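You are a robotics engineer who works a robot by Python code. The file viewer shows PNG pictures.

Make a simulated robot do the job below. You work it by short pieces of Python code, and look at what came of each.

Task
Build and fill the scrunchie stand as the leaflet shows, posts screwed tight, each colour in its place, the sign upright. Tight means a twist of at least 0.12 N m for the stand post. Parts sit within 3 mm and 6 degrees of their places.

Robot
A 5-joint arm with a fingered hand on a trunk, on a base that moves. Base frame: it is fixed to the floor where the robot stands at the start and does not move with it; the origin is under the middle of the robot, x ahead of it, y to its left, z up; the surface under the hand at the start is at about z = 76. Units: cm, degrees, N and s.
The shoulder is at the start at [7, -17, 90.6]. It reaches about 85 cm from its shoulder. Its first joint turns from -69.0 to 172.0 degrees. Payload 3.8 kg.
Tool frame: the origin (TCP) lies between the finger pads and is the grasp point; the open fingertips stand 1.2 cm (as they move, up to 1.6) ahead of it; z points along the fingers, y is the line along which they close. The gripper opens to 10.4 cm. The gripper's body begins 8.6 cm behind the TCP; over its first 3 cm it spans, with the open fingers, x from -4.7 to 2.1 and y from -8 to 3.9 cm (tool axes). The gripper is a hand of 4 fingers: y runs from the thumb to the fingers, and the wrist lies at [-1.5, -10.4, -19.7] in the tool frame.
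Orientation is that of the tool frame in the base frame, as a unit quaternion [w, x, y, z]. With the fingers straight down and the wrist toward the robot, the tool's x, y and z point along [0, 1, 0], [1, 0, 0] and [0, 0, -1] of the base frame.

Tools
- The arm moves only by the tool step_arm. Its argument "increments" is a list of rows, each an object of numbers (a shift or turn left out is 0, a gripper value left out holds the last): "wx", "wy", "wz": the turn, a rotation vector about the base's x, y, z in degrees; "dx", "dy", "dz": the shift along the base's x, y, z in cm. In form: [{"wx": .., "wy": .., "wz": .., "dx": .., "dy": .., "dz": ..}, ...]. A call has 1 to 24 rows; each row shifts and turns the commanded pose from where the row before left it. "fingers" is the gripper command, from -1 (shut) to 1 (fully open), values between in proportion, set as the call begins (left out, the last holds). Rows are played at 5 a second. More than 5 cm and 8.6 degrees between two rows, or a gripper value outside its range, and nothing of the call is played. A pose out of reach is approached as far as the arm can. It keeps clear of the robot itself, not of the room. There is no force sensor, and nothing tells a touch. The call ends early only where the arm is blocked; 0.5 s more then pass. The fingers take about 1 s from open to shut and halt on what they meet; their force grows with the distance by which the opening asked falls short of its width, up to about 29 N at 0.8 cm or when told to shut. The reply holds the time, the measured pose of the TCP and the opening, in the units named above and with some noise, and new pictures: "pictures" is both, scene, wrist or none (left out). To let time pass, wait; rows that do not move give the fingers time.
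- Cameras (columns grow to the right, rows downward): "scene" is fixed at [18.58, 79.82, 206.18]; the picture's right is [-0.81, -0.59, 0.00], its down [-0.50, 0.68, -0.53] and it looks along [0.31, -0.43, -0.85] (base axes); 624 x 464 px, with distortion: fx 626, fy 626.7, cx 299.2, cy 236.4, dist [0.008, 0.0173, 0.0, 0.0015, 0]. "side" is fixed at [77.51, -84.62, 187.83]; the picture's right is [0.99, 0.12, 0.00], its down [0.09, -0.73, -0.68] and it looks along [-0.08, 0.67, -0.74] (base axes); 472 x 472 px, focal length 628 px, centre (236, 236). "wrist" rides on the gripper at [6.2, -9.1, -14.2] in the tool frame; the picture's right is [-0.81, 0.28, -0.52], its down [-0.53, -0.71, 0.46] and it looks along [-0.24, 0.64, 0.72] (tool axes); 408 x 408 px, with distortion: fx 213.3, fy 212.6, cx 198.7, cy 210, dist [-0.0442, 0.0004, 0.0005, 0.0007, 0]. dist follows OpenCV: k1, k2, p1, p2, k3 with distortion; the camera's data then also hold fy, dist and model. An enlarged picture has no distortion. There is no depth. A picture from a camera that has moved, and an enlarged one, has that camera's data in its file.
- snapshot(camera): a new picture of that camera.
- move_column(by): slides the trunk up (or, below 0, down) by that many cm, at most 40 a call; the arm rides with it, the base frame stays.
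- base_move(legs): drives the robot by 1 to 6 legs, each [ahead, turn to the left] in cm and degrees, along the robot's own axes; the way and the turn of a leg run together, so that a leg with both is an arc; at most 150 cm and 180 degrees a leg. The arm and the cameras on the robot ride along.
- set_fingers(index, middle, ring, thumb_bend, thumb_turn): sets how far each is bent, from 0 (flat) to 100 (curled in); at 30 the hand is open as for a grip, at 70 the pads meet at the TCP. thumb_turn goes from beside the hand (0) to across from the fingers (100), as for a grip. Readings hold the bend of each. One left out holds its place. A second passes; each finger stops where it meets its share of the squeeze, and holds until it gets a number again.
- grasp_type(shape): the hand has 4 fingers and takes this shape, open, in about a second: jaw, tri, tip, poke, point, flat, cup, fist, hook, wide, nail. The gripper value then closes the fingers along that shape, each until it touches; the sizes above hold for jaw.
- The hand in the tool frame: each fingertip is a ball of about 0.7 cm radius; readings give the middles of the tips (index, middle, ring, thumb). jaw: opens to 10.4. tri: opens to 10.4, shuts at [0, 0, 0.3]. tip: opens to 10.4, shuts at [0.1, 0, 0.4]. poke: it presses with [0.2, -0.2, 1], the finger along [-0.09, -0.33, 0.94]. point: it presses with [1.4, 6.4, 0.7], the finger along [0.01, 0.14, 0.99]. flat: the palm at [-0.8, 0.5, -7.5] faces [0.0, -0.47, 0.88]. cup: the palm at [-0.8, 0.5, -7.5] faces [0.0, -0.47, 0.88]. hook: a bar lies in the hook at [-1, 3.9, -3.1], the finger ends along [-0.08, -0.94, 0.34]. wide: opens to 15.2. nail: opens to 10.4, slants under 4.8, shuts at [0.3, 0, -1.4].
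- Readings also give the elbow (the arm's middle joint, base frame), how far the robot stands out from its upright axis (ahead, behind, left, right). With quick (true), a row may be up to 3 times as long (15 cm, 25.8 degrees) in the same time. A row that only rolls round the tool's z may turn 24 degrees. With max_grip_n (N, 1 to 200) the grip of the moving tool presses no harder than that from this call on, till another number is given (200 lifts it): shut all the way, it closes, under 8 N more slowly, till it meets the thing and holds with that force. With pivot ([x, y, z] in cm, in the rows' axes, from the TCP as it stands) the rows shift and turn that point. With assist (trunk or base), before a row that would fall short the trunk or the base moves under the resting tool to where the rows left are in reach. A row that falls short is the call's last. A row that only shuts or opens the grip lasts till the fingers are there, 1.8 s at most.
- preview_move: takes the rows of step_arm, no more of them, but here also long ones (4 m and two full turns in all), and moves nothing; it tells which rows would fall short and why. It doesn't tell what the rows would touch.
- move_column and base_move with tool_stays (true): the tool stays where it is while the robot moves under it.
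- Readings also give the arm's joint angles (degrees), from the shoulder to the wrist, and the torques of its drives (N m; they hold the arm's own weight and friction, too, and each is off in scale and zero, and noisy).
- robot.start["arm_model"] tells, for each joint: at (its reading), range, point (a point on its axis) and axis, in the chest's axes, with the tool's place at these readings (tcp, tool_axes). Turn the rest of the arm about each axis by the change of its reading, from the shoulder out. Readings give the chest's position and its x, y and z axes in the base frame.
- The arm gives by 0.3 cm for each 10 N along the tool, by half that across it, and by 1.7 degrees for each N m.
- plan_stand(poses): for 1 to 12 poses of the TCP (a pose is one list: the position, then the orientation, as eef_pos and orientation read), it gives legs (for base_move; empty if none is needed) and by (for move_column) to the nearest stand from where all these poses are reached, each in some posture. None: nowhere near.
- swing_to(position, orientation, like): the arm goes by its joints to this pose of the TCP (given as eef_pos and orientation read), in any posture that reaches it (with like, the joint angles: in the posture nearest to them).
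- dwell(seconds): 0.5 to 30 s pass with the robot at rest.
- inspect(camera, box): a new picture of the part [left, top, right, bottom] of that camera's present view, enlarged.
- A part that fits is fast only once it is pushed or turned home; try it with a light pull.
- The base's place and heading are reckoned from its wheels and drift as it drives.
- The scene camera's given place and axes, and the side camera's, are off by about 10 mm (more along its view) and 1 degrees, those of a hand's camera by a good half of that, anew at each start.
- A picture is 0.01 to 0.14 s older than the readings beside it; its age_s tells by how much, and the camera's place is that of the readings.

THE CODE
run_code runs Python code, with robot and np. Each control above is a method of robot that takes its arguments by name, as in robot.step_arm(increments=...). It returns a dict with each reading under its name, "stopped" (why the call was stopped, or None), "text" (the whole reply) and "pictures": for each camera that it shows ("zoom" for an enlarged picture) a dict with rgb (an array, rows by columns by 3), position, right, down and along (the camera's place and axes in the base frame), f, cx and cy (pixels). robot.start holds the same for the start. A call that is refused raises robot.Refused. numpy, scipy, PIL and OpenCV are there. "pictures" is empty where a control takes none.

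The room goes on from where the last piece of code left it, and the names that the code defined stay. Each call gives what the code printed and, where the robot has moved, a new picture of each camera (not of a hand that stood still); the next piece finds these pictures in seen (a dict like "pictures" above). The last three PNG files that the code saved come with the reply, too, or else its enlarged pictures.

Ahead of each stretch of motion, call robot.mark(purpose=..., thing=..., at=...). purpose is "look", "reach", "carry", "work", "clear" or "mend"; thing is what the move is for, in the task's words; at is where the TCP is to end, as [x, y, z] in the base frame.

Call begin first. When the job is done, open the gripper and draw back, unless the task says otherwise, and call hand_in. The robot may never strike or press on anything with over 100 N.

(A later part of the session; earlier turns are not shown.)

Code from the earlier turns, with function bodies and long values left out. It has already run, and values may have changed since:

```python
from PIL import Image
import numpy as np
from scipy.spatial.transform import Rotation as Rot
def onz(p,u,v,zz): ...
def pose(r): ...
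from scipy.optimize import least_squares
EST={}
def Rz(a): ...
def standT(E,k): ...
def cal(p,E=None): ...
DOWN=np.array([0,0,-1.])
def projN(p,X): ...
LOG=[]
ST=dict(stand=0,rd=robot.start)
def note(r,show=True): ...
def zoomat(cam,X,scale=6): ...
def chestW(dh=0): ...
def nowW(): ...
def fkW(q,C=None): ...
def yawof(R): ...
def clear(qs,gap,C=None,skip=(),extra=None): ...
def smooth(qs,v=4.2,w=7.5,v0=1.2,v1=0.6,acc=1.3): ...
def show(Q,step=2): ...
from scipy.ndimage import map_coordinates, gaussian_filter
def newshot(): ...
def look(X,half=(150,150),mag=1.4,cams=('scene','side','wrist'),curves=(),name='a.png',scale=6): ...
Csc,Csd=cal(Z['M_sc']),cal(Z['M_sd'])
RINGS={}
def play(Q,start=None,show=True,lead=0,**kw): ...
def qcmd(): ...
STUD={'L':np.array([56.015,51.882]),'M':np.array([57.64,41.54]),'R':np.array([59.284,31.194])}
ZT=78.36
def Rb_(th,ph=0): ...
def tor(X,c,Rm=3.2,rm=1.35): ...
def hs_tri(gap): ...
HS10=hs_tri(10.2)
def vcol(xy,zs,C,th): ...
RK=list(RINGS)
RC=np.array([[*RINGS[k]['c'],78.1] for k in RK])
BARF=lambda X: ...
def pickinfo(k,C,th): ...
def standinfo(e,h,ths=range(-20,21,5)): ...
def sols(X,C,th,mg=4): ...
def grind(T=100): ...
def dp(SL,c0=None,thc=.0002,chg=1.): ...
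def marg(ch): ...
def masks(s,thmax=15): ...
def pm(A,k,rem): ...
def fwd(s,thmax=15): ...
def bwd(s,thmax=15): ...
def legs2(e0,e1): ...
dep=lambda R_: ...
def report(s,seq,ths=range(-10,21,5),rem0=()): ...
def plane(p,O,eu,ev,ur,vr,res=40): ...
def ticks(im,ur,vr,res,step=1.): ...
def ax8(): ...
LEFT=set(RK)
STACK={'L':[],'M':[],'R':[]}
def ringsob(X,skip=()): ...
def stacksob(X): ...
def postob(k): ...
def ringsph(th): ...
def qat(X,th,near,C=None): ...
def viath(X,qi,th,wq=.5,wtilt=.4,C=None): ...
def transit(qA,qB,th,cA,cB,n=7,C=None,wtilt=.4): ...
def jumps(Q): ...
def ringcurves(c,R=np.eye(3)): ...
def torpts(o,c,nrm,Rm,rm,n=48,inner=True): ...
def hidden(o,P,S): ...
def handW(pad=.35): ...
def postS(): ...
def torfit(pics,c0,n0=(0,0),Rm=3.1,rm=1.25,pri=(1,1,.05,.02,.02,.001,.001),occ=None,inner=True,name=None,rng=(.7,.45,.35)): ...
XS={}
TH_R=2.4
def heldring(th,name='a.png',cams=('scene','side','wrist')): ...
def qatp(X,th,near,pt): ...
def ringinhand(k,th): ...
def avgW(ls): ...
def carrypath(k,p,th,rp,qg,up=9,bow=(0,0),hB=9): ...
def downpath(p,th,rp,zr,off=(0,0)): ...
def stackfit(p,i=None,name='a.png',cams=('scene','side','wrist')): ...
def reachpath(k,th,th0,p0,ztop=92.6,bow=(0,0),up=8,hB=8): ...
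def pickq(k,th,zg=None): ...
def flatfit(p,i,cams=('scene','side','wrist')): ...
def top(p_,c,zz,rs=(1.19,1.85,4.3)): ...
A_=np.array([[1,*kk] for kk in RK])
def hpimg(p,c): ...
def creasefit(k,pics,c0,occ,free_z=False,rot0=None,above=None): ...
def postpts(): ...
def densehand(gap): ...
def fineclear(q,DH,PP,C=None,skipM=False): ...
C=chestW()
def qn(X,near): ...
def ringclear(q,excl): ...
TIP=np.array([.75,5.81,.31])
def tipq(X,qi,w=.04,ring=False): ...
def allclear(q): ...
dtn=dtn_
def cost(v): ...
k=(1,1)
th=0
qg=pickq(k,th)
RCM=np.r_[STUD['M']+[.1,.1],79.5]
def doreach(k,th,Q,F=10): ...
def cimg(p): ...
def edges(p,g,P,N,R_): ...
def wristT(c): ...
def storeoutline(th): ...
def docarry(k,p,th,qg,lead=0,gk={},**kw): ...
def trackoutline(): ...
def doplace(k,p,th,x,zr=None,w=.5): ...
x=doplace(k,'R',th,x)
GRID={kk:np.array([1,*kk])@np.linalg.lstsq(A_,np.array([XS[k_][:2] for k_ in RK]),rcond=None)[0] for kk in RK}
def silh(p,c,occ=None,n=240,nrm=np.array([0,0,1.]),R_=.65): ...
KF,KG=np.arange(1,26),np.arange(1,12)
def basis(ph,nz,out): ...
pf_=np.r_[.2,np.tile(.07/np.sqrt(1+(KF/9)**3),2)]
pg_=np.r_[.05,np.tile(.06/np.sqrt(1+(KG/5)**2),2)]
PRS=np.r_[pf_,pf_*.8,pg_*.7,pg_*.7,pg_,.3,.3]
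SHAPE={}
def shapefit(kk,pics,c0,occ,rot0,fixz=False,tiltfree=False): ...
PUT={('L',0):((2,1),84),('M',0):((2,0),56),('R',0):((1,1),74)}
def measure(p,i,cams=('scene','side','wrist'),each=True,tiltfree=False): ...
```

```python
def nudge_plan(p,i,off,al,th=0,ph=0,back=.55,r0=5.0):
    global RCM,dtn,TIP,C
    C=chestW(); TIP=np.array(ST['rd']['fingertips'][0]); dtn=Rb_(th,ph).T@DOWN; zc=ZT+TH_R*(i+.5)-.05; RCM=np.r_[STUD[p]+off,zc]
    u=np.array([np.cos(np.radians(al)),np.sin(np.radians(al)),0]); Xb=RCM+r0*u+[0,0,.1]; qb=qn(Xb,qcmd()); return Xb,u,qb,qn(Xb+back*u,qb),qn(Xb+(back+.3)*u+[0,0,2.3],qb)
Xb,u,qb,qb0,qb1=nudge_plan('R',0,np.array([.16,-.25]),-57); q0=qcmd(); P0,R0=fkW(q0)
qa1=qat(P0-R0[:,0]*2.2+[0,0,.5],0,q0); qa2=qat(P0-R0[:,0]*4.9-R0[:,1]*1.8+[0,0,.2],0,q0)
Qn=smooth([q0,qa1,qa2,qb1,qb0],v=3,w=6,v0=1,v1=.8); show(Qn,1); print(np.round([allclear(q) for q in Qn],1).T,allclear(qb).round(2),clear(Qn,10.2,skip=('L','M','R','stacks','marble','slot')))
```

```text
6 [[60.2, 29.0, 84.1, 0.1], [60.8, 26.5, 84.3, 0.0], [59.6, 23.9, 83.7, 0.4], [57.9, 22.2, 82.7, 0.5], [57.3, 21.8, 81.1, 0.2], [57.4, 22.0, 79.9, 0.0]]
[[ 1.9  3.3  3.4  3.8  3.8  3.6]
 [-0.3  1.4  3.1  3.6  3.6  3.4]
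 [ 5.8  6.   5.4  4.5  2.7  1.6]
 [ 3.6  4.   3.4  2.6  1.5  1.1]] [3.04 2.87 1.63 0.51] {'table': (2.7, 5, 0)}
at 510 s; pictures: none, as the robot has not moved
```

```python
qa1=qat(P0-R0[:,0]*1.5+[0,0,1.],0,q0); qa2=qat(P0-R0[:,0]*4.9-R0[:,1]*1.8+[0,0,.6],0,q0)
Qn=smooth([q0,qa1,qa2,qb1,qb0],v=3,w=6,v0=1,v1=.8); qb15=qn(Xb-.1*u,qb)
robot.mark(purpose='mend',thing='purple scrunchie (centre it on the post)',at=fkW(qb15)[0].round(1).tolist())
r=play(np.vstack([Qn,smooth([qb0,qb15],v=.4,v0=.4,v1=.3)]),start=ST['cmd']); P,R=nowW(); print((P+R@TIP).round(2),Xb.round(2)); o_=measure('R',0)
```

```text
t 512.6 gap 9.84 q [ 21.5   8.   97.9 -83.5  12.5] tq [12.06  0.51  5.95  0.67  0.01] err [ 0.11 -0.08 -0.13] [-0.03  0.16 -0.19] world [57.18 22.42 79.81] yaw 23.9
[62.13 25.61 79.46] [62.06 25.62 79.61]
R 0 purple all (array([ 0.13, -0.31, -0.33]), array([ 0., -0.]), 76, np.float64(0.116), 805)
      scene (array([ 0.21, -0.4 ,  0.  ]), array([-0., -0.]), 80, np.float64(0.119), 372)
      side (array([ 0.23, -0.24,  0.  ]), array([-0., -0.]), 72, np.float64(0.121), 66)
      wrist (array([ 0.06, -0.3 , -0.  ]), array([ 0., -0.]), 76, np.float64(0.069), 365)
at 513 s; pictures: scene, wrist, side, 887_zoom.png, 888_zoom.png, 889_zoom.png
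```

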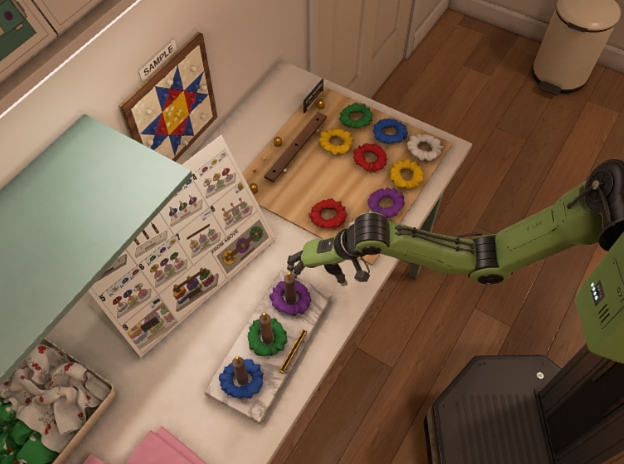

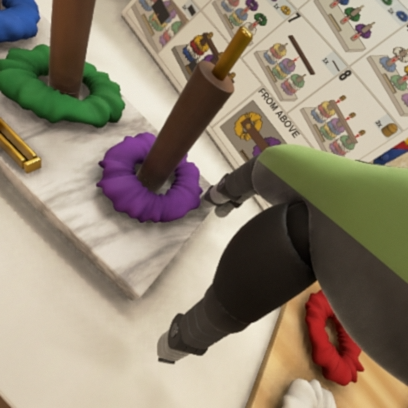

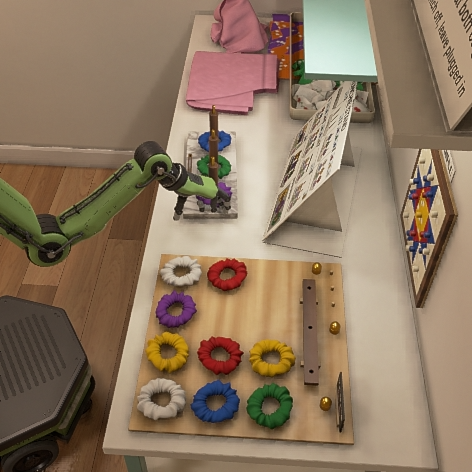

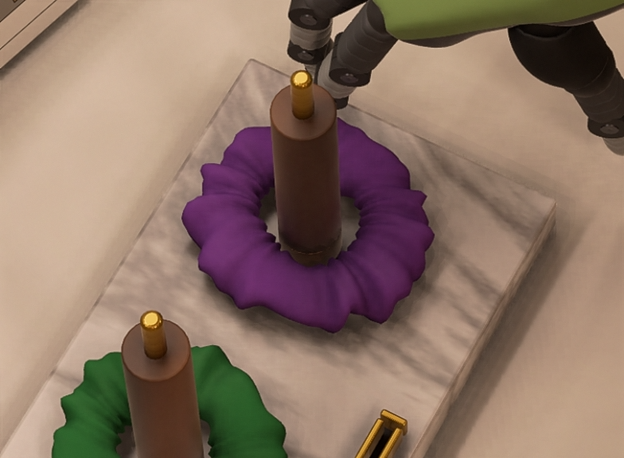

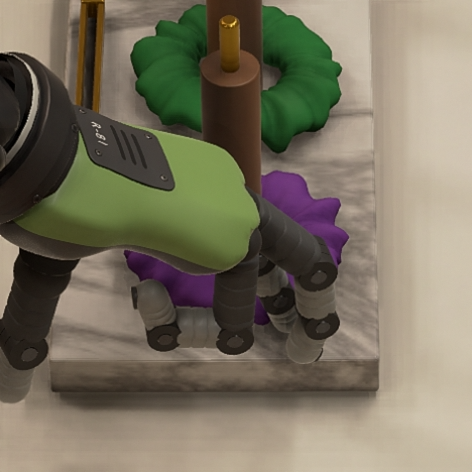

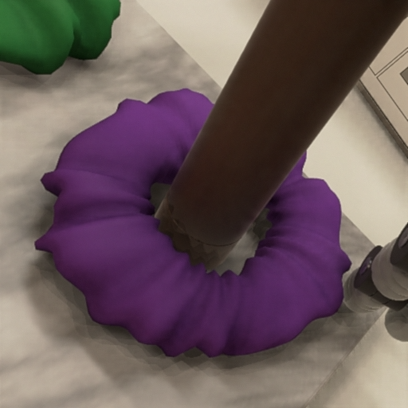

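```python
ud=np.array([-.5,.866,0]); qq=[qn(Xb-.1*u+ud*s,qb) for s in(.22,.44)]
r=play(np.array(qq),start=ST['cmd']); P,R=nowW(); print((P+R@TIP).round(2)); o_=measure('R',0)
kk,r0=PUT['R',0]; c0=np.r_[STUD['R'],79.42]; print(shapefit(kk,[cal(zoomat('scene',c0,6))],c0,np.vstack([handW(),postS()]),r0,True))
```

```text
t 513.4 gap 9.84 q [ 21.5   7.6  98.1 -83.6  11.8] tq [12.78  1.38  5.56  0.49  0.06] err [-0.   -0.05  0.02] [-0.19  0.13 -0.06] world [56.88 22.78 79.96] yaw 24.8
[61.79 26.03 79.61]
R 0 purple all (array([-0.08, -0.03, -0.27]), array([ 0., -0.]), 76, np.float64(0.128), 822)
      scene (array([ 0.04, -0.13,  0.  ]), array([-0., -0.]), 80, np.float64(0.113), 386)
      side (array([ 0.1, -0.1,  0. ]), array([-0., -0.]), 104, np.float64(0.161), 83)
      wrist (array([-0.19,  0.01, -0.  ]), array([ 0., -0.]), 76, np.float64(0.063), 355)
(array([ 0.  , -0.08,  0.  ]), array([-0., -0.]), 80, np.float64(0.111), 385)
at 513 s; pictures: scene, wrist, side, 893_zoom.png, 894_zoom.png, 895_zoom.png
```

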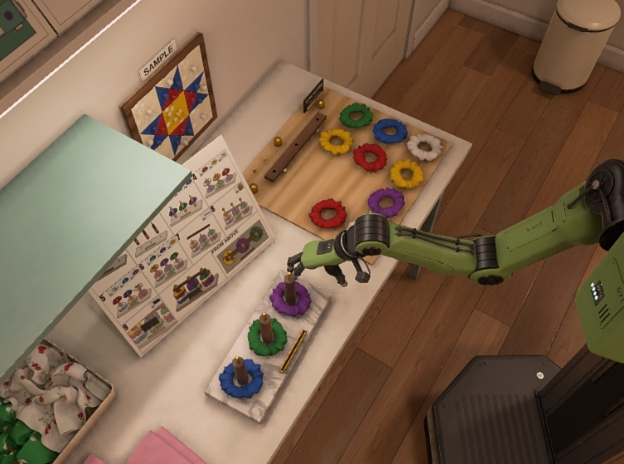

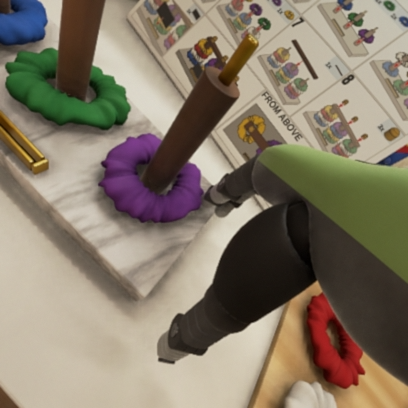

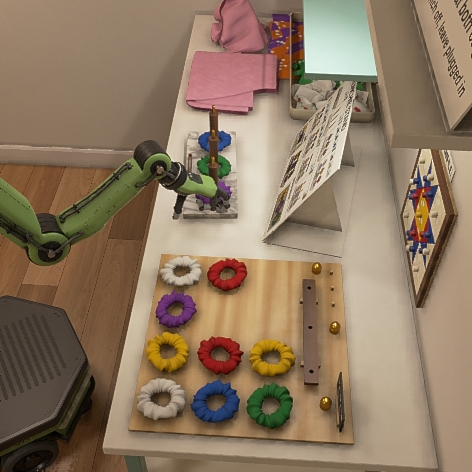

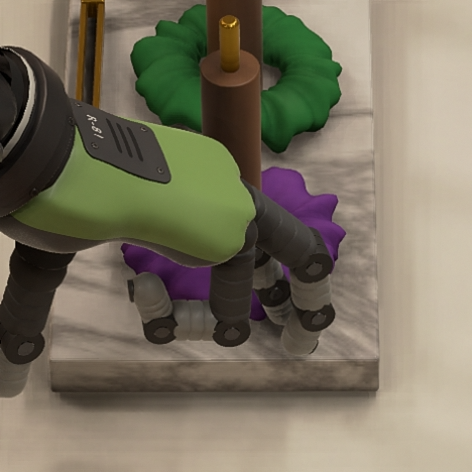

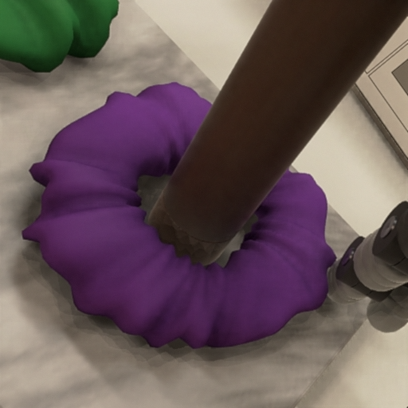

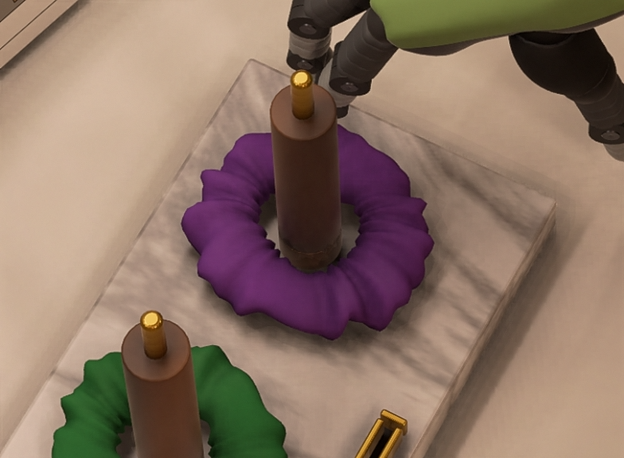

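```python
def pickq(k,th,zg=None,pt=None):
    o=[ch for b,ch in pickinfo(k,chestW(),th) if not b&LEFT]
    if not o: print('  blocked by',[b&LEFT for b,ch in pickinfo(k,chestW(),th)]); o=[ch for b,ch in pickinfo(k,chestW(),th)]
    q=max(o,key=marg)[0][1]; zg=78.22+.6*abs(np.sin(np.radians(th))) if zg is None else zg; qs=[]
    pt=Rb_(th).T@np.array([ST.get('py',-.15),.15*(th>15),0]) if pt is None else pt
    for z_ in(zg,zg+1.8,zg+3.6): q=qatp([*RINGS[k]['c'],z_],th,q,pt); qs.append(q)
    return qs
for kk in RK: RINGS[kk]['c']=.5*(RINGS[kk]['c']+GRID[kk])
TH_R=2.25; k=(1,0); th=20; ST['tgt']=k; qg=pickq(k,th); q0=qcmd(); P0=fkW(q0)[0]
qo=qat(P0+[.5,-1.,2.2],3,q0); qa=qat(fkW(qg[2])[0]+[0,0,.8],th,qg[2]); d=fkW(qa)[0]-fkW(qo)[0]
Q=smooth([q0,qo]+transit(qo,qa,12,np.array([0,0,4])+d*[.2,.2,0],np.array([0,0,5])-d*[.2,.2,0],n=3,wtilt=.1)+[qa]+qg[::-1],v=4.2,w=8.2,v0=1.,v1=.6); show(Q,1); print(jumps(Q),clear(Q[1:],10.2,skip=('table',)))
P,R=fkW(qg[0]); print(R.T@(np.r_[RINGS[k]['c'],78.06]-P),(P+HS10[[0,4,10],:3]@R.T).round(2))
```

```text
12 [[57.0, 22.4, 81.0, 1.3], [57.5, 21.6, 82.4, 3.5], [58.6, 19.5, 84.0, 6.2], [60.0, 17.0, 85.1, 8.6], [61.3, 14.5, 85.7, 11.1], [62.6, 12.0, 85.9, 13.6], [63.9, 9.5, 85.5, 15.8], [65.1, 7.2, 84.5, 17.5], [65.9, 5.7, 83.2, 19.2], [66.0, 5.4, 81.2, 20.0], [66.0, 5.4, 79.4, 20.0], [66.0, 5.4, 78.4, 20.0]]
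(array([1.8, 3.9, 2.9, 4.1, 8.7]), np.float64(24.1)) {'marble': (3.1, 0, 0), 'R': (4.9, 0, 3), 'stacks': (2.6, 0, 0), 'rings': (1.2, 10, 11), 'board': (0.2, 10, 4)}
[ 0.016 -0.15   0.394] [[71.34  2.81 78.42]
 [70.44  1.48 77.84]
 [61.07  8.8  78.24]]
at 513 s; pictures: none, as the robot has not moved
```

```python
doreach(k,th,Q,F=9); x=docarry(k,'R',th,qg); print(ST['rp'],ST['rn'],Rb_(th).T@[0,0,1])
```

```text
t 516.4 gap 9.83 q [ 12.9  30.   94.8 -78.9  78.5] tq [9.32 7.74 4.62 0.37 0.06] err [-0.02  0.05 -0.01] [-0.08  0.1   0.16] world [65.98  5.44 78.42] yaw -33.9
[ 5.82  5.87 -5.9 ] [30.0, 30.0, 95.0, 34.0, 97.0]
closed t 521.9 1.92 [48.0, 71.0, 95.0, 66.0, 100.0] [[1.01, 3.57, 0.44], [-0.94, 0.3, 0.42], [-2.44, -0.71, -5.46], [-0.01, -1.28, 0.31]]
in hand [-0.01  0.38  0.38]
Traceback (most recent call last):
  File "code171", line 1, in <module>
    doreach(k,th,Q,F=9); x=docarry(k,'R',th,qg); print(ST['rp'],ST['rn'],Rb_(th).T@[0,0,1])
    ~~~~~~~^^^^^^^^^^^^
  File "code163", line 9, in doreach
    ST['cmdW']=avgW(LOG[n0:]); ST['rp']=ringinhand(k,th); print('in hand',ST['rp'].round(2)); assert ok and f[:2,1].min()-f[3,1]>9.0
                                                                                                     ^^^^^^^^^^^^^^^^^^^^^^^^^^^^^^^
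AssertionError
at 522 s; pictures: scene, wrist, side
```

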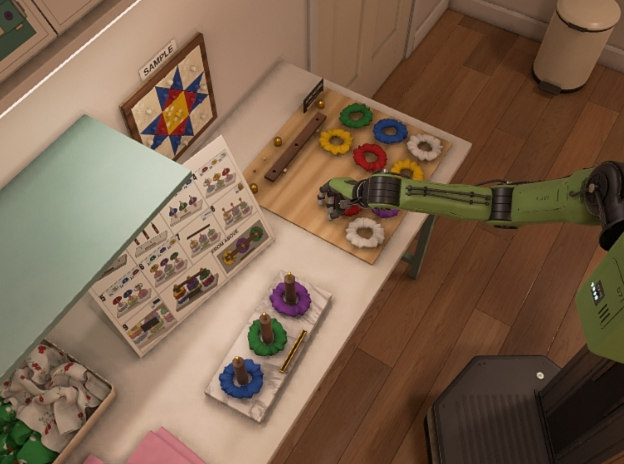

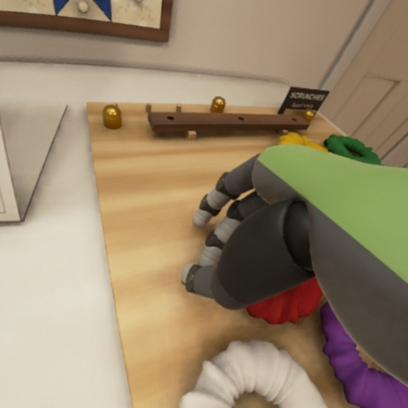

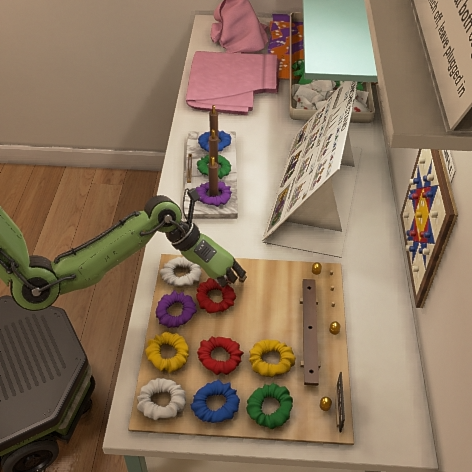

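```python
newshot(); print(ST['rd']['text']); cv_=sum([ringcurves(np.r_[RINGS[kk]['c'],78.05]) for kk in[(0,0),(0,1),(1,0),(1,2)]],[])
look([62,0,78],half=(230,230),mag=1.,curves=cv_,scale=4)
occ=handW()
def refind(kk,c0,rot0=0,cams=('scene','side','wrist')):
    c0=np.r_[c0,78.05]; pcs=[zoomat(c_,c0,6 if c_!='wrist' else 3) for c_ in cams]; pcs=[cal(p_) for p_ in pcs if p_ is not None]; occ=handW()
    x,n=torfit(pcs,c0,(0,0),3.07,1.22,(2,2,.002,.001,.001,.01,.01),occ,rng=(1.2,.8,.5,.35)); a=shapefit(kk,pcs,x[:3],occ,rot0,True); print(kk,x[:2].round(2),n,a,'moved',(x[:2]+a[0][:2]-RINGS[kk]['c']).round(2)); return x[:2]+a[0][:2],a[2]
for kk in[(0,0),(0,1)]: refind(kk,RINGS[kk]['c'],cams=('scene','side'))
print(onz(cal(dict(seen['side'],cam='side',shot=ST['shot'])),(216,296),78.05))
```

```text
t: 521.9
eef_pos: [66.16, 4.53, 78.42]
orientation: [-0.08, 0.874, 0.455, 0.153]
finger_gap: 1.92
shape: tri
bend: [48.0, 71.0, 95.0, 66.0, 100.0]
fingertips: [[1.01, 3.57, 0.44], [-0.94, 0.3, 0.42], [-2.44, -0.71, -5.46], [-0.01, -1.28, 0.31]]
joint angles: [12.9, 30.0, 0.0, 94.8, 0.0, -78.9, 78.5]
joint torques: [9.93, 7.24, -0.03, 4.61, -0.08, 0.28, 0.05]
elbow: [30.13, -12.22, 90.47]
joints allow a turn about the tool's z of: [0.0, 0.0]
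trunk travel left (down, up): [-63.8, 30.2]
robot x, y, heading: [-2.95, 5.49, 35.9]
stands out: [58.5, 27.2, 30.9, 47.1]
chest position: [-2.92, 5.53, 118.55]
chest axes: [[0.8099, 0.5866, 0.0001], [-0.5866, 0.8099, 0.0002], [0.0, -0.0002, 1.0]]
(0, 0) [55.66  4.96] [178, 150] (array([-0.06, -0.03,  0.  ]), array([-0., -0.]), 0, np.float64(0.042), 891) moved [ 0.   -0.01]
(0, 1) [56.27 -5.65] [0, 184] (array([-0.  ,  0.01, -0.  ]), array([ 0., -0.]), 0, np.float64(0.046), 480) moved [-0.   -0.01]
Traceback (most recent call last):
  File "code172", line 8, in <module>
    print(onz(cal(dict(seen['side'],cam='side',shot=ST['shot'])),(216,296),78.05))
          ~~~^^^^^^^^^^^^^^^^^^^^^^^^^^^^^^^^^^^^^^^^^^^^^^^^^^^^^^^^^^^^^^^^^^^^
TypeError: onz() missing 1 required positional argument: 'zz'
at 523 s; pictures: a.png
```

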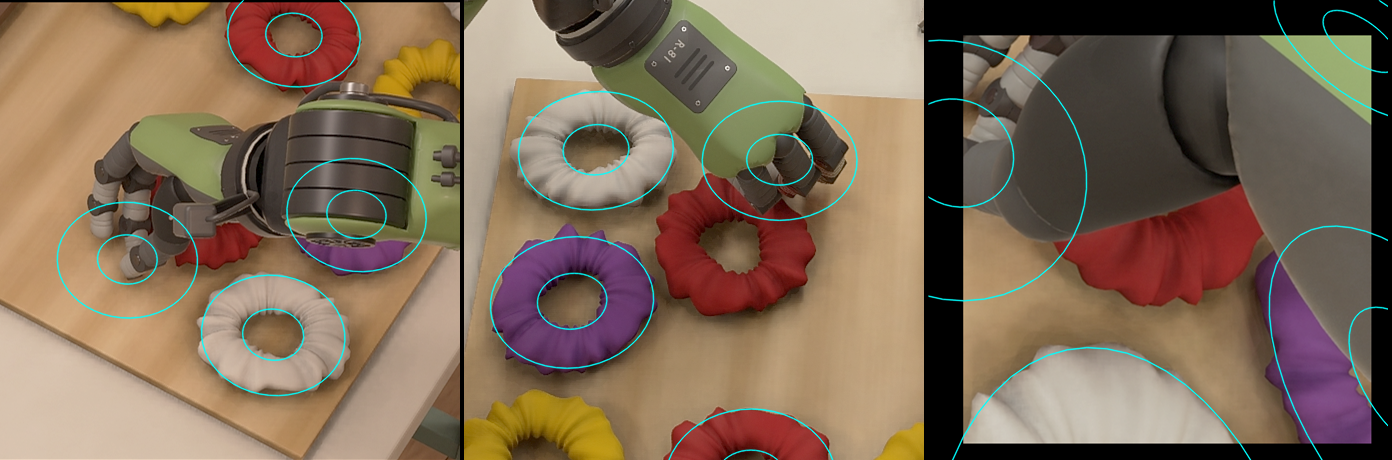

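```python
c0=onz(cal(dict(seen['side'],cam='side',shot=ST['shot'])),216,296,78.05); print(c0)
best=[]
c0=np.r_[c0[:2],78.05]; pcs=[cal(zoomat('side',c0,6))]; occ=handW(); x,n=torfit(pcs,c0,(0,0),3.07,1.22,(2,2,.002,.001,.001,.01,.01),occ,rng=(1.2,.8,.5,.35),name='a.png'); print(x[:2])
for r0 in range(0,360,60): print(r0,shapefit((1,0),pcs,x[:3],occ,r0,True))
```

```text
[64.355 -0.858 78.05 ]
[64.223 -0.647]
0 (array([-0.02, -0.06,  0.  ]), array([ 0., -0.]), 32, np.float64(0.249), 441)
60 (array([-0.  , -0.13, -0.  ]), array([ 0., -0.]), 68, np.float64(0.124), 442)
120 (array([-0.02, -0.14, -0.  ]), array([ 0., -0.]), 88, np.float64(0.197), 442)
180 (array([-0.04, -0.12, -0.  ]), array([0., 0.]), 212, np.float64(0.215), 442)
240 (array([-0.03, -0.11, -0.  ]), array([0., 0.]), 216, np.float64(0.218), 442)
300 (array([ 0.05, -0.06, -0.  ]), array([-0., -0.]), 268, np.float64(0.249), 441)
at 523 s; pictures: a.png
```

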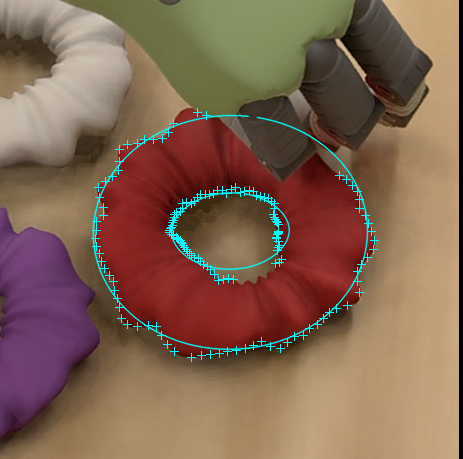

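```python
RINGS[1,0]['c']=np.array([64.22,-.75]); RC[RK.index((1,0)),:2]=RINGS[1,0]['c']; ROT0={(1,0):68}
def graspclear(k,th,gap=10.2,C=None):
    o=vcol(RINGS[k]['c'],[78.3,82.],C or chestW(),th)
    if not o: return None
    y=o[0][0][0]; S=hs_tri(gap); X=np.r_[RINGS[k]['c'],78.25]+S[:,:3]@(Rz(np.radians(y))@Rb_(th)).T
    d={kk:round(float((tor(X,np.r_[RINGS[kk]['c'],78.03],3.07,1.15)-S[:,3]).min()),2) for kk in LEFT if kk!=k}
    return round(y),{a:b for a,b in d.items() if b<.9}
for kk in[(1,0),(0,0),(1,2),(2,2)]:
    for t_ in(-10,-5,-2,0,3,6,10): print(kk,t_,graspclear(kk,t_),graspclear(kk,t_,9.6))
```

```text
(1, 0) -10 (-12, {(0, 0): 0.26}) (-12, {(0, 0): 0.47})
(1, 0) -5 (-21, {(0, 0): -0.35}) (-21, {(0, 0): -0.09})
(1, 0) -2 (-26, {(0, 0): -0.57}) (-26, {(0, 0): -0.28})
(1, 0) 0 (-29, {(0, 0): -0.65}) (-29, {(0, 0): -0.35})
(1, 0) 3 (-34, {(0, 0): -0.68}) (-34, {(0, 0): -0.38})
(1, 0) 6 (-37, {(0, 0): -0.64}) (-37, {(0, 0): -0.35})
(1, 0) 10 (-41, {(0, 0): -0.53}) (-41, {(0, 0): -0.25})
(0, 0) -10 (7, {}) (7, {})
(0, 0) -5 (-2, {(1, 0): 0.4}) (-2, {(1, 0): 0.57})
(0, 0) -2 (-7, {(1, 0): 0.06}) (-7, {(1, 0): 0.26})
(0, 0) 0 (-10, {(1, 0): -0.13}) (-10, {(1, 0): 0.1})
(0, 0) 3 (-14, {(1, 0): -0.33}) (-14, {(1, 0): -0.08})
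(0, 0) 6 (-18, {(1, 0): -0.46}) (-18, {(1, 0): -0.18})
(0, 0) 10 (-22, {(1, 0): -0.53}) (-22, {(1, 0): -0.24})
(1, 2) -10 (-59, {(1, 3): 0.31}) (-59, {(1, 3): 0.52})
(1, 2) -5 (-71, {(1, 3): -0.26}) (-71, {(1, 3): 0.02})
(1, 2) -2 (-78, {(1, 3): -0.33}) (-78, {(1, 3): -0.04})
(1, 2) 0 (-82, {(1, 3): -0.3}) (-82, {(1, 3): 0.0})
(1, 2) 3 (-86, {(1, 3): -0.2}) (-86, {(1, 3): 0.1})
(1, 2) 6 None None
(1, 2) 10 None None
(2, 2) -10 (-27, {}) (-27, {})
(2, 2) -5 (-36, {}) (-36, {})
(2, 2) -2 (-41, {}) (-41, {})
(2, 2) 0 (-44, {}) (-44, {})
(2, 2) 3 (-49, {}) (-49, {})
(2, 2) 6 (-54, {(2, 3): 0.75}) (-54, {})
(2, 2) 10 (-59, {(2, 3): 0.4}) (-59, {(2, 3): 0.59})
at 523 s; pictures: none, as the robot has not moved
```

```python
def pickq(k,th,zg=None,pt=None):
    o=vcol(RINGS[k]['c'],[78.3,82.],chestW(),th); q=max(o,key=marg)[0][1]; zg=78.3+.6*abs(np.sin(np.radians(th))) if zg is None else zg; qs=[]
    pt=Rb_(th).T@np.array([0.,0,0]) if pt is None else pt
    for z_ in(zg,zg+1.8,zg+3.6): q=qatp([*RINGS[k]['c'],z_],th,q,pt); qs.append(q)
    return qs
def doreach(k,th,Q,op=.87,purpose='reach',close=True):
    robot.mark(purpose=purpose,thing=RINGS[k]['col']+' scrunchie',at=[*RINGS[k]['c'].round(1).tolist(),78.3])
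    r=play(Q,start=ST['cmd'],fingers=op); assert not r['stopped']; f=np.array(r['fingertips']); print(f[[0,1,3]].tolist(),r['bend'])
    assert np.linalg.norm(pose(r)[0]-ST['cmd'][0])<.4
    if close: doclose(k,th)
def doclose(k,th,F=8,v=.4):
    n0=len(LOG)-1
    for i in range(2):
        r=note(robot.step_arm(increments=[{}],fingers=v-.04*i,max_grip_n=F+2*i),False); print('closed t',r['t'],r['finger_gap'],r['bend'],r['fingertips']); f=np.array(r['fingertips'])
        ok=f[:2,1].max()-f[3,1]<10.0
        if ok: break
    ST['cmdW']=avgW(LOG[n0:]); ST['rp']=ringinhand(k,th); print('in hand',ST['rp'].round(2)); assert ok and f[:2,1].min()-f[3,1]>9.15
k=(0,0); th=-3; ST['tgt']=k; qg=pickq(k,th); q0=qcmd(); P0=fkW(q0)[0]
qo=qat(P0+[.2,.6,3.3],19,q0); qa=qat(fkW(qg[2])[0]+[0,0,.5],th,qg[2]); d=fkW(qa)[0]-fkW(qo)[0]
Q=smooth([q0,qo]+transit(qo,qa,8,np.array([0,0,3])+d*[.2,.2,0],np.array([0,0,3])-d*[.2,.2,0],n=3,wtilt=.1)+[qa]+qg[::-1],v=3.4,w=7,v0=1.,v1=.6); show(Q,1); print(jumps(Q),clear(Q[1:],9.7,skip=('table',)))
doreach(k,th,Q,close=False); newshot(); c=np.r_[RINGS[k]['c'],78.05]; look(c,half=(230,230),mag=1.,curves=ringcurves(c))
```

```text
10 [[66.3, 5.7, 79.8, 20.0], [66.0, 6.0, 82.0, 18.0], [64.1, 5.8, 83.4, 14.6], [62.0, 5.6, 84.1, 10.9], [59.9, 5.4, 84.4, 6.9], [57.7, 5.1, 83.9, 3.0], [55.8, 5.0, 82.7, 2.3], [55.6, 4.9, 80.8, 3.0], [55.6, 4.9, 79.2, 3.0], [55.6, 4.9, 78.3, 3.0]]
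(array([2.1, 1.2, 5.9, 5.2, 5.7]), np.float64(13.8)) {'rings': (-0.0, 8, 4), 'board': (0.4, 8, 0)}
t 525.1 gap 9.69 q [  4.4  27.7 112.8 -92.3  45.2] tq [6.76 6.99 4.46 0.45 0.09] err [-0.04 -0.07 -0.08] [-0.07  0.32 -0.32] world [55.56  4.87 78.25] yaw -5.3
[[0.9, 5.31, 0.41], [-0.93, 5.7, 0.42], [-0.07, -5.76, 0.24]] [33.0, 33.0, 95.0, 33.0, 97.0]
at 525 s; pictures: scene, wrist, side, a.png
```

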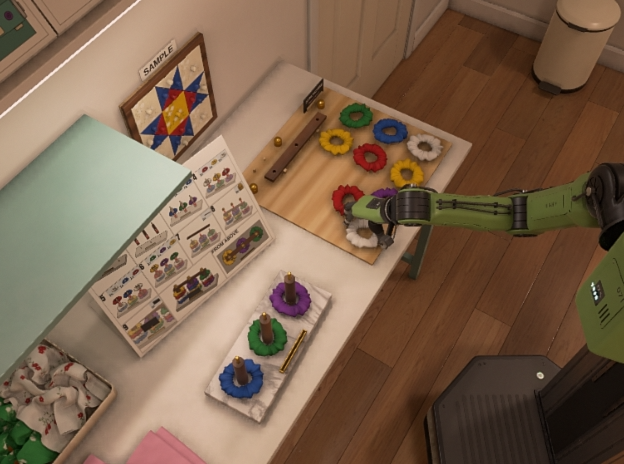

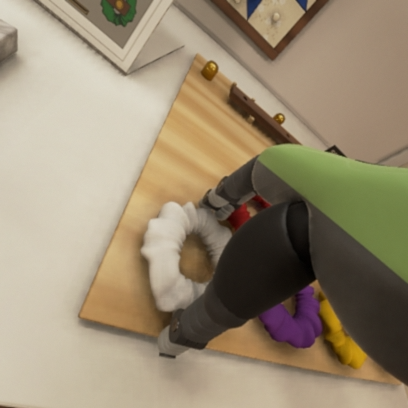

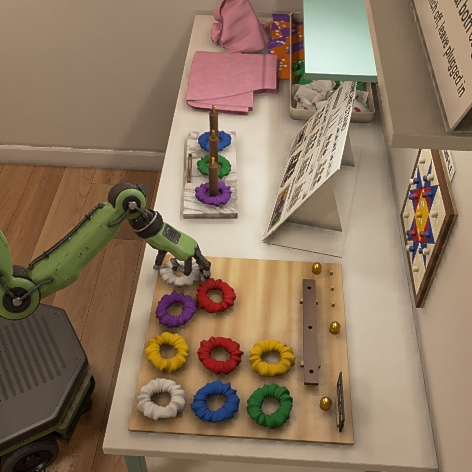

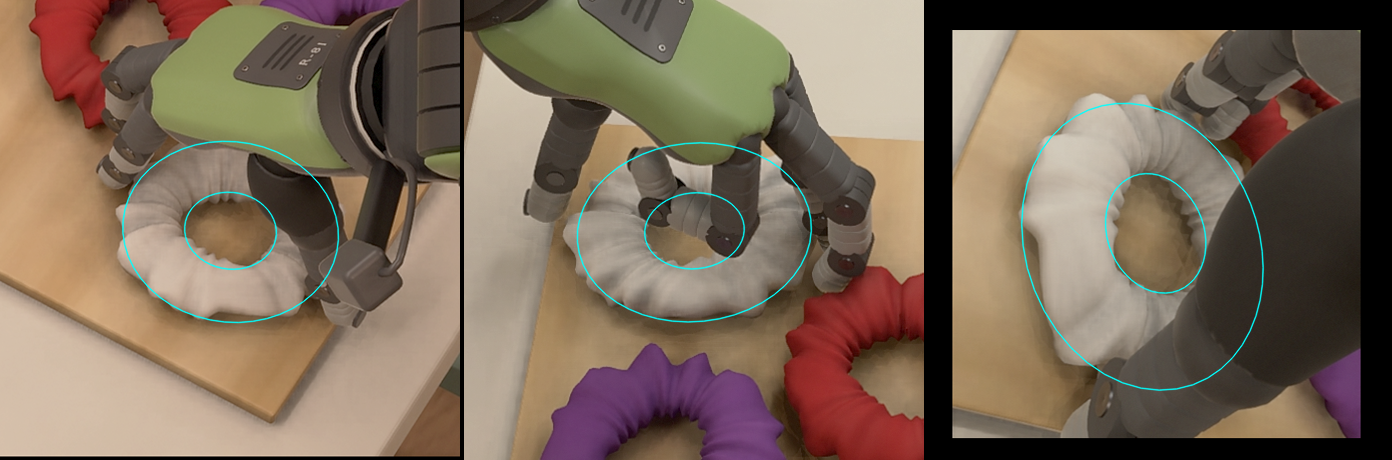

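```python
doclose(k,th); refind(k,RINGS[k]['c']); refind((1,0),RINGS[1,0]['c'],68,('scene','side')); newshot(); look(c,half=(230,230),mag=1.,curves=ringcurves(c))
```

```text
closed t 526.4 8.72 [36.0, 38.0, 99.0, 38.0, 98.0] [[0.93, 5.0, 0.49], [-0.94, 4.96, 0.45], [-2.51, -0.72, -6.13], [0.09, -4.66, 0.43]]
in hand [0.09 0.21 0.19]
(0, 0) [55.71  4.94] [132, 82, 145] (array([-0.05,  0.02,  0.  ]), array([ 0., -0.]), 0, np.float64(0.082), 953) moved [0.06 0.02]
(1, 0) [64.16 -0.8 ] [97, 183] (array([ 0.02,  0.  , -0.  ]), array([ 0., -0.]), 68, np.float64(0.145), 747) moved [-0.04 -0.05]
at 526 s; pictures: scene, wrist, side, a.png
```

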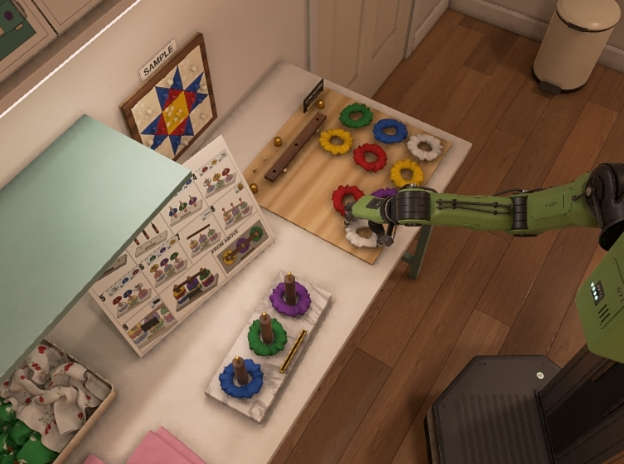

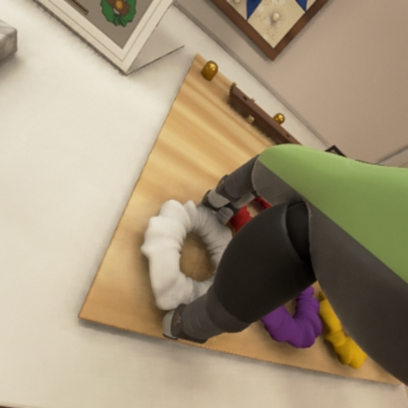

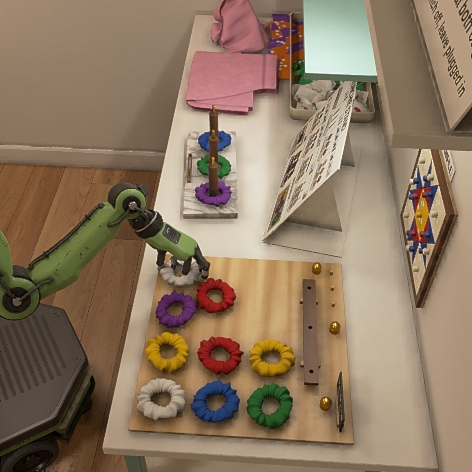

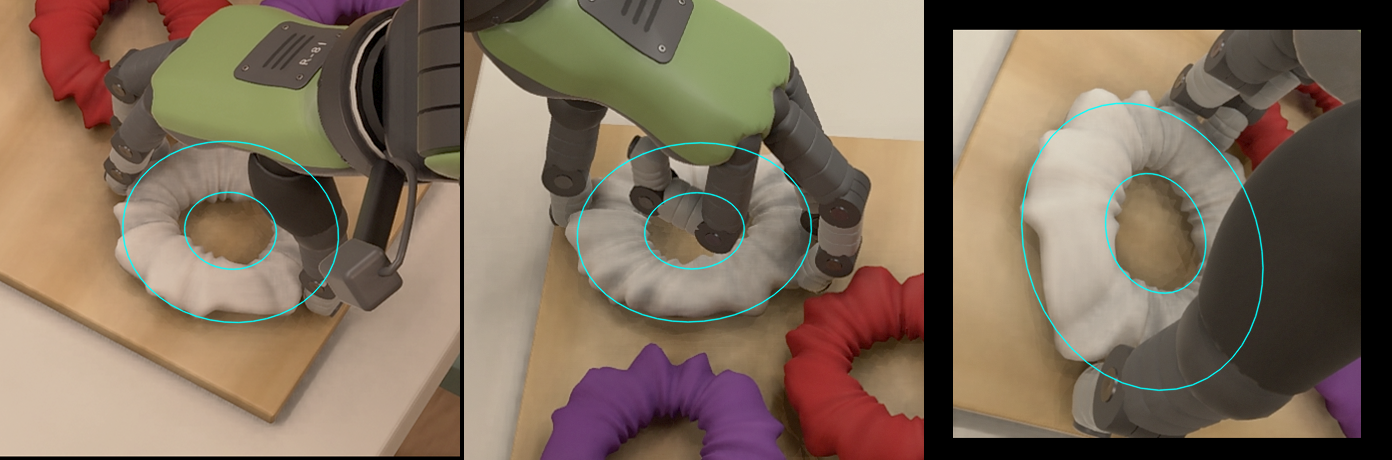

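```python
RINGS[1,0]['c']=np.array([64.2,-.78]); ST['rp']=np.array([.08,.17,.19])
Q=carrypath(k,'L',th,ST['rp'],qg,up=12); show(Q,2); cl=clear(Q[1:],8.,extra=ringsph(th),skip=('table',)); assert min(cl.get(p,(9,))[0] for p in 'LMR')>1.5
x=docarry(k,'L',th,qg,up=12); PUT['L',1]=(k,yawof(nowW()[1])+5.3); print(ST['rp'],ST['rn'],Rb_(th).T@[0,0,1])
```

```text
{'rings': (3.2, 0, 4), 'board': (4.4, 0, 29), 'R': (3.0, 6, 34), 'M': (3.9, 10, 29), 'L': (2.0, 12, 20)} (array([ 5.9,  5.2, 10.4,  6.7,  7.6]), np.float64(6.5))
15 [[55.6, 4.9, 80.0, 3.0], [55.7, 8.2, 85.9, 2.6], [55.9, 15.8, 91.2, 1.0], [56.1, 24.5, 94.7, 1.9], [56.2, 33.6, 96.7, 2.6], [56.3, 42.5, 96.8, 2.1], [56.3, 48.4, 95.0, 2.7], [56.2, 50.6, 93.3, 3.0]]
{'rings': (3.2, 0, 4), 'board': (4.4, 0, 29), 'R': (3.0, 6, 34), 'M': (3.9, 10, 29), 'L': (2.0, 12, 20)} (array([ 5.9,  5.2, 10.4,  6.7,  7.6]), np.float64(6.5))
t 530.2 gap 8.76 q [ 65.  -13.2  42.4 -71.4 -14.5] tq [19.33 -1.44  6.04  0.48  0.1 ] err [ 0.22 -0.02 -0.01] [-0.4  -0.1   0.11] world [56.42 50.59 93.28] yaw 60.7
[36.0, 38.0, 100.0, 37.0, 99.0] [[0.93, 5.0, 0.49], [-0.94, 4.96, 0.45], [-2.49, -0.56, -6.57], [0.04, -4.63, 0.41]]
moved in hand [-0.02  0.   -0.  ] turned [-0.2 -0.9  0.5] 315 / 322
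ring [56.36 50.69 93.08] tilt [ 0.5 -2.5] [112, 138, 146] in hand [0.11 0.06 0.19] wrist only [-0.02  0.07  0.14]
off: by camera [ 0.15 -0.11] by arm [ 0.24 -0.03]
[0.057 0.171 0.187] [-0.041 -0.009 -0.999] [-0.052  0.    -0.999]
at 530 s; pictures: scene, wrist, side, b.png, a.png
```

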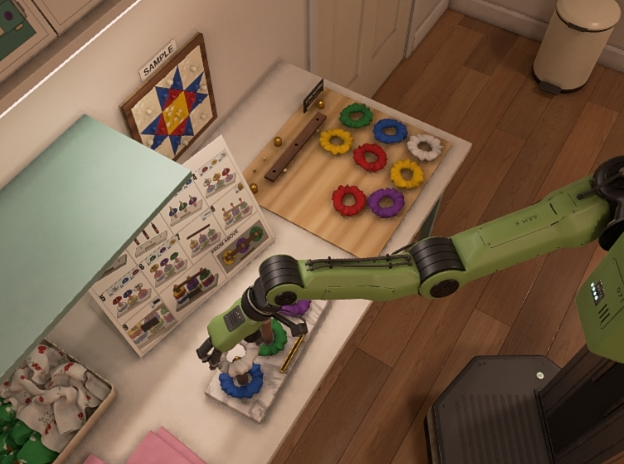

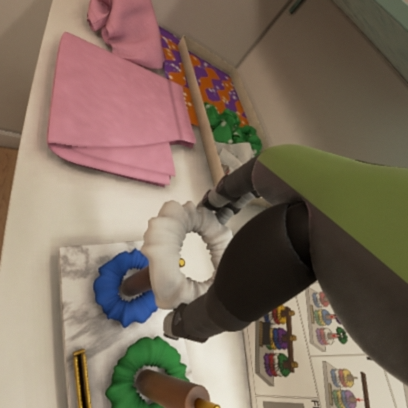

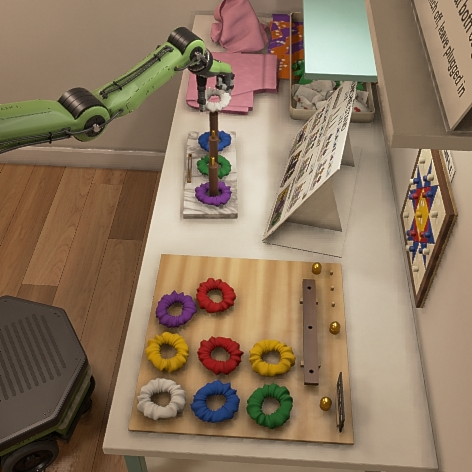

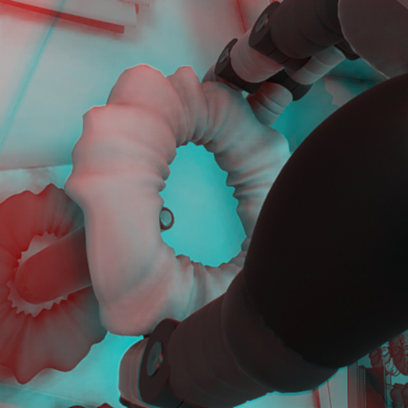

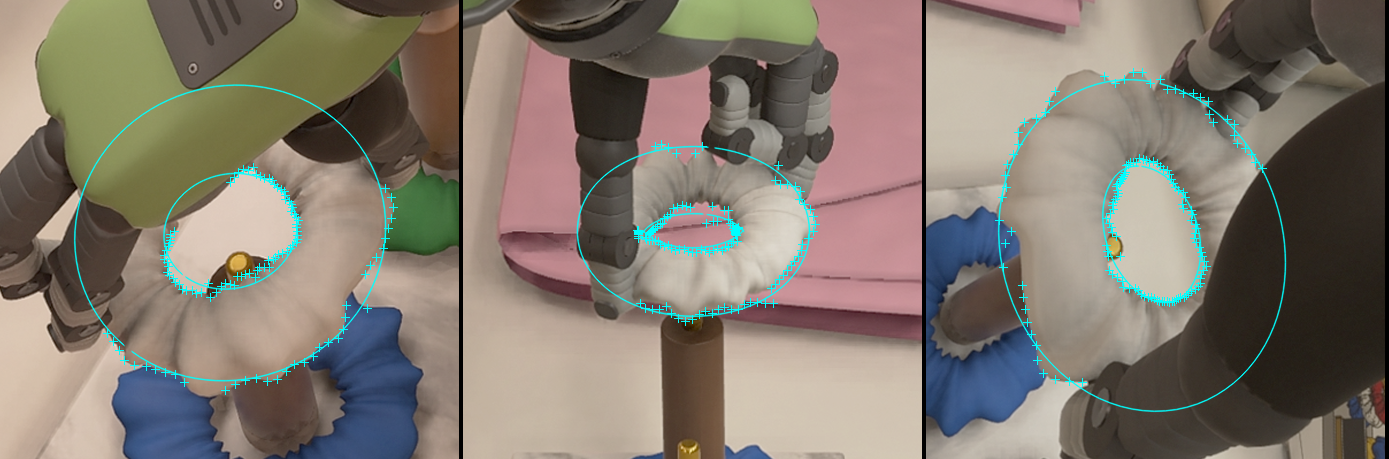

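```python
def heldshape(k,p):
    newshot(); P,R=nowW(); c0=P+R@ST['rp']; occ=np.vstack([handW(),postS()]); pcs=[cal(zoomat(c_,c0,6)) for c_ in('scene','side')]
    a=shapefit(k,pcs,c0,occ,PUT[p,len(STACK[p])][1]); X=c0+a[0]; print('held ring: arm',(c0[:2]-STUD[p]).round(2),'cameras',(X[:2]-STUD[p]).round(2),'z',c0[2].round(2),X[2].round(2),a[2:]); return X,c0
def doplace(k,p,th,zr=None,aim=(0,0),op=.9,tol=.14):
    X,c0=heldshape(k,p); P,R=nowW(); rp=ST['rp']+R.T@(np.clip(X-c0,-.3,.3)*[.6,.6,0]); ST['rp']=rp; aim=np.array(aim,float)
    zr=max(83.65,78.06+1.45+TH_R*len(STACK[p])+.08) if zr is None else zr
    r=play(downpath(p,th,rp,zr,aim+[-.08,0]),start=ST['cmd']); assert not r['stopped']
    X,c0=heldshape(k,p); e=.5*(X+c0)[:2]-STUD[p]-aim
    if np.linalg.norm(e)>tol:
        q=qcmd(); X=fkW(q)[0]+fkW(q)[1]@rp; r=play(qatp(X-np.r_[e*.9,0],th,q,rp)[None],start=ST['cmd']); heldshape(k,p)
    robot.mark(purpose='clear',thing=RINGS[k]['col']+' scrunchie',at=[*STUD[p].round(1).tolist(),93])
    r=note(robot.step_arm(increments=[{}],fingers=op),False); print('open t',r['t'],r['bend'],np.array(r['fingertips'])[[0,1,3]].tolist()); STACK[p].append(RINGS[k]['col'])
    o=measure(p,len(STACK[p])-1); stackfit(p); return o
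o_=doplace(k,'L',th,aim=(0,.05))
```

```text
held ring: arm [ 0.24 -0.03] cameras [ 0.12 -0.17] z 93.09 92.86 (68, np.float64(0.181), 720)
t 531.8 gap 8.56 q [ 61.6 -12.6  30.1 -55.6 -15.1] tq [19.28 -2.21  5.81  0.55  0.02] err [ 0.17 -0.13 -0.18] [-0.03 -0.08  0.07] world [56.34 50.63 83.66] yaw 60.2
held ring: arm [ 0.09 -0.08] cameras [ 0.07 -0.17] z 83.47 83.41 (69, np.float64(0.124), 427)
t 532.4 gap 8.56 q [ 62.3 -12.7  28.5 -54.7 -14.9] tq [19.02 -3.26  6.24  0.52  0.03] err [ 0.1  -0.09 -0.06] [-0.03 -0.08 -0.03] world [56.19 50.82 83.78] yaw 60.2
held ring: arm [-0.05  0.11] cameras [ 0.01 -0.01] z 83.59 83.39 (70, np.float64(0.15), 458)
open t 533.8 [34.0, 32.0, 95.0, 33.0, 98.0] [[0.85, 5.2, 0.47], [-0.78, 5.62, 0.52], [-0.05, -5.67, 0.18]]
L 1 white all (array([ 0.01,  0.03, -0.22]), array([-0., -0.]), 67, np.float64(0.125), 794)
      scene (array([ 0.06, -0.01, -0.  ]), array([-0.,  0.]), 68, np.float64(0.1), 278)
      side (array([ 0.02,  0.06, -0.  ]), array([-0.,  0.]), 80, np.float64(0.255), 223)
      wrist (array([-0.02,  0.06, -0.  ]), array([ 0., -0.]), 66, np.float64(0.08), 291)
L 1 ring off [-0.08  0.   -0.09] tilt [-2.1  0.2] [112, 92, 106]
at 534 s; pictures: scene, wrist, side, a.png
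```

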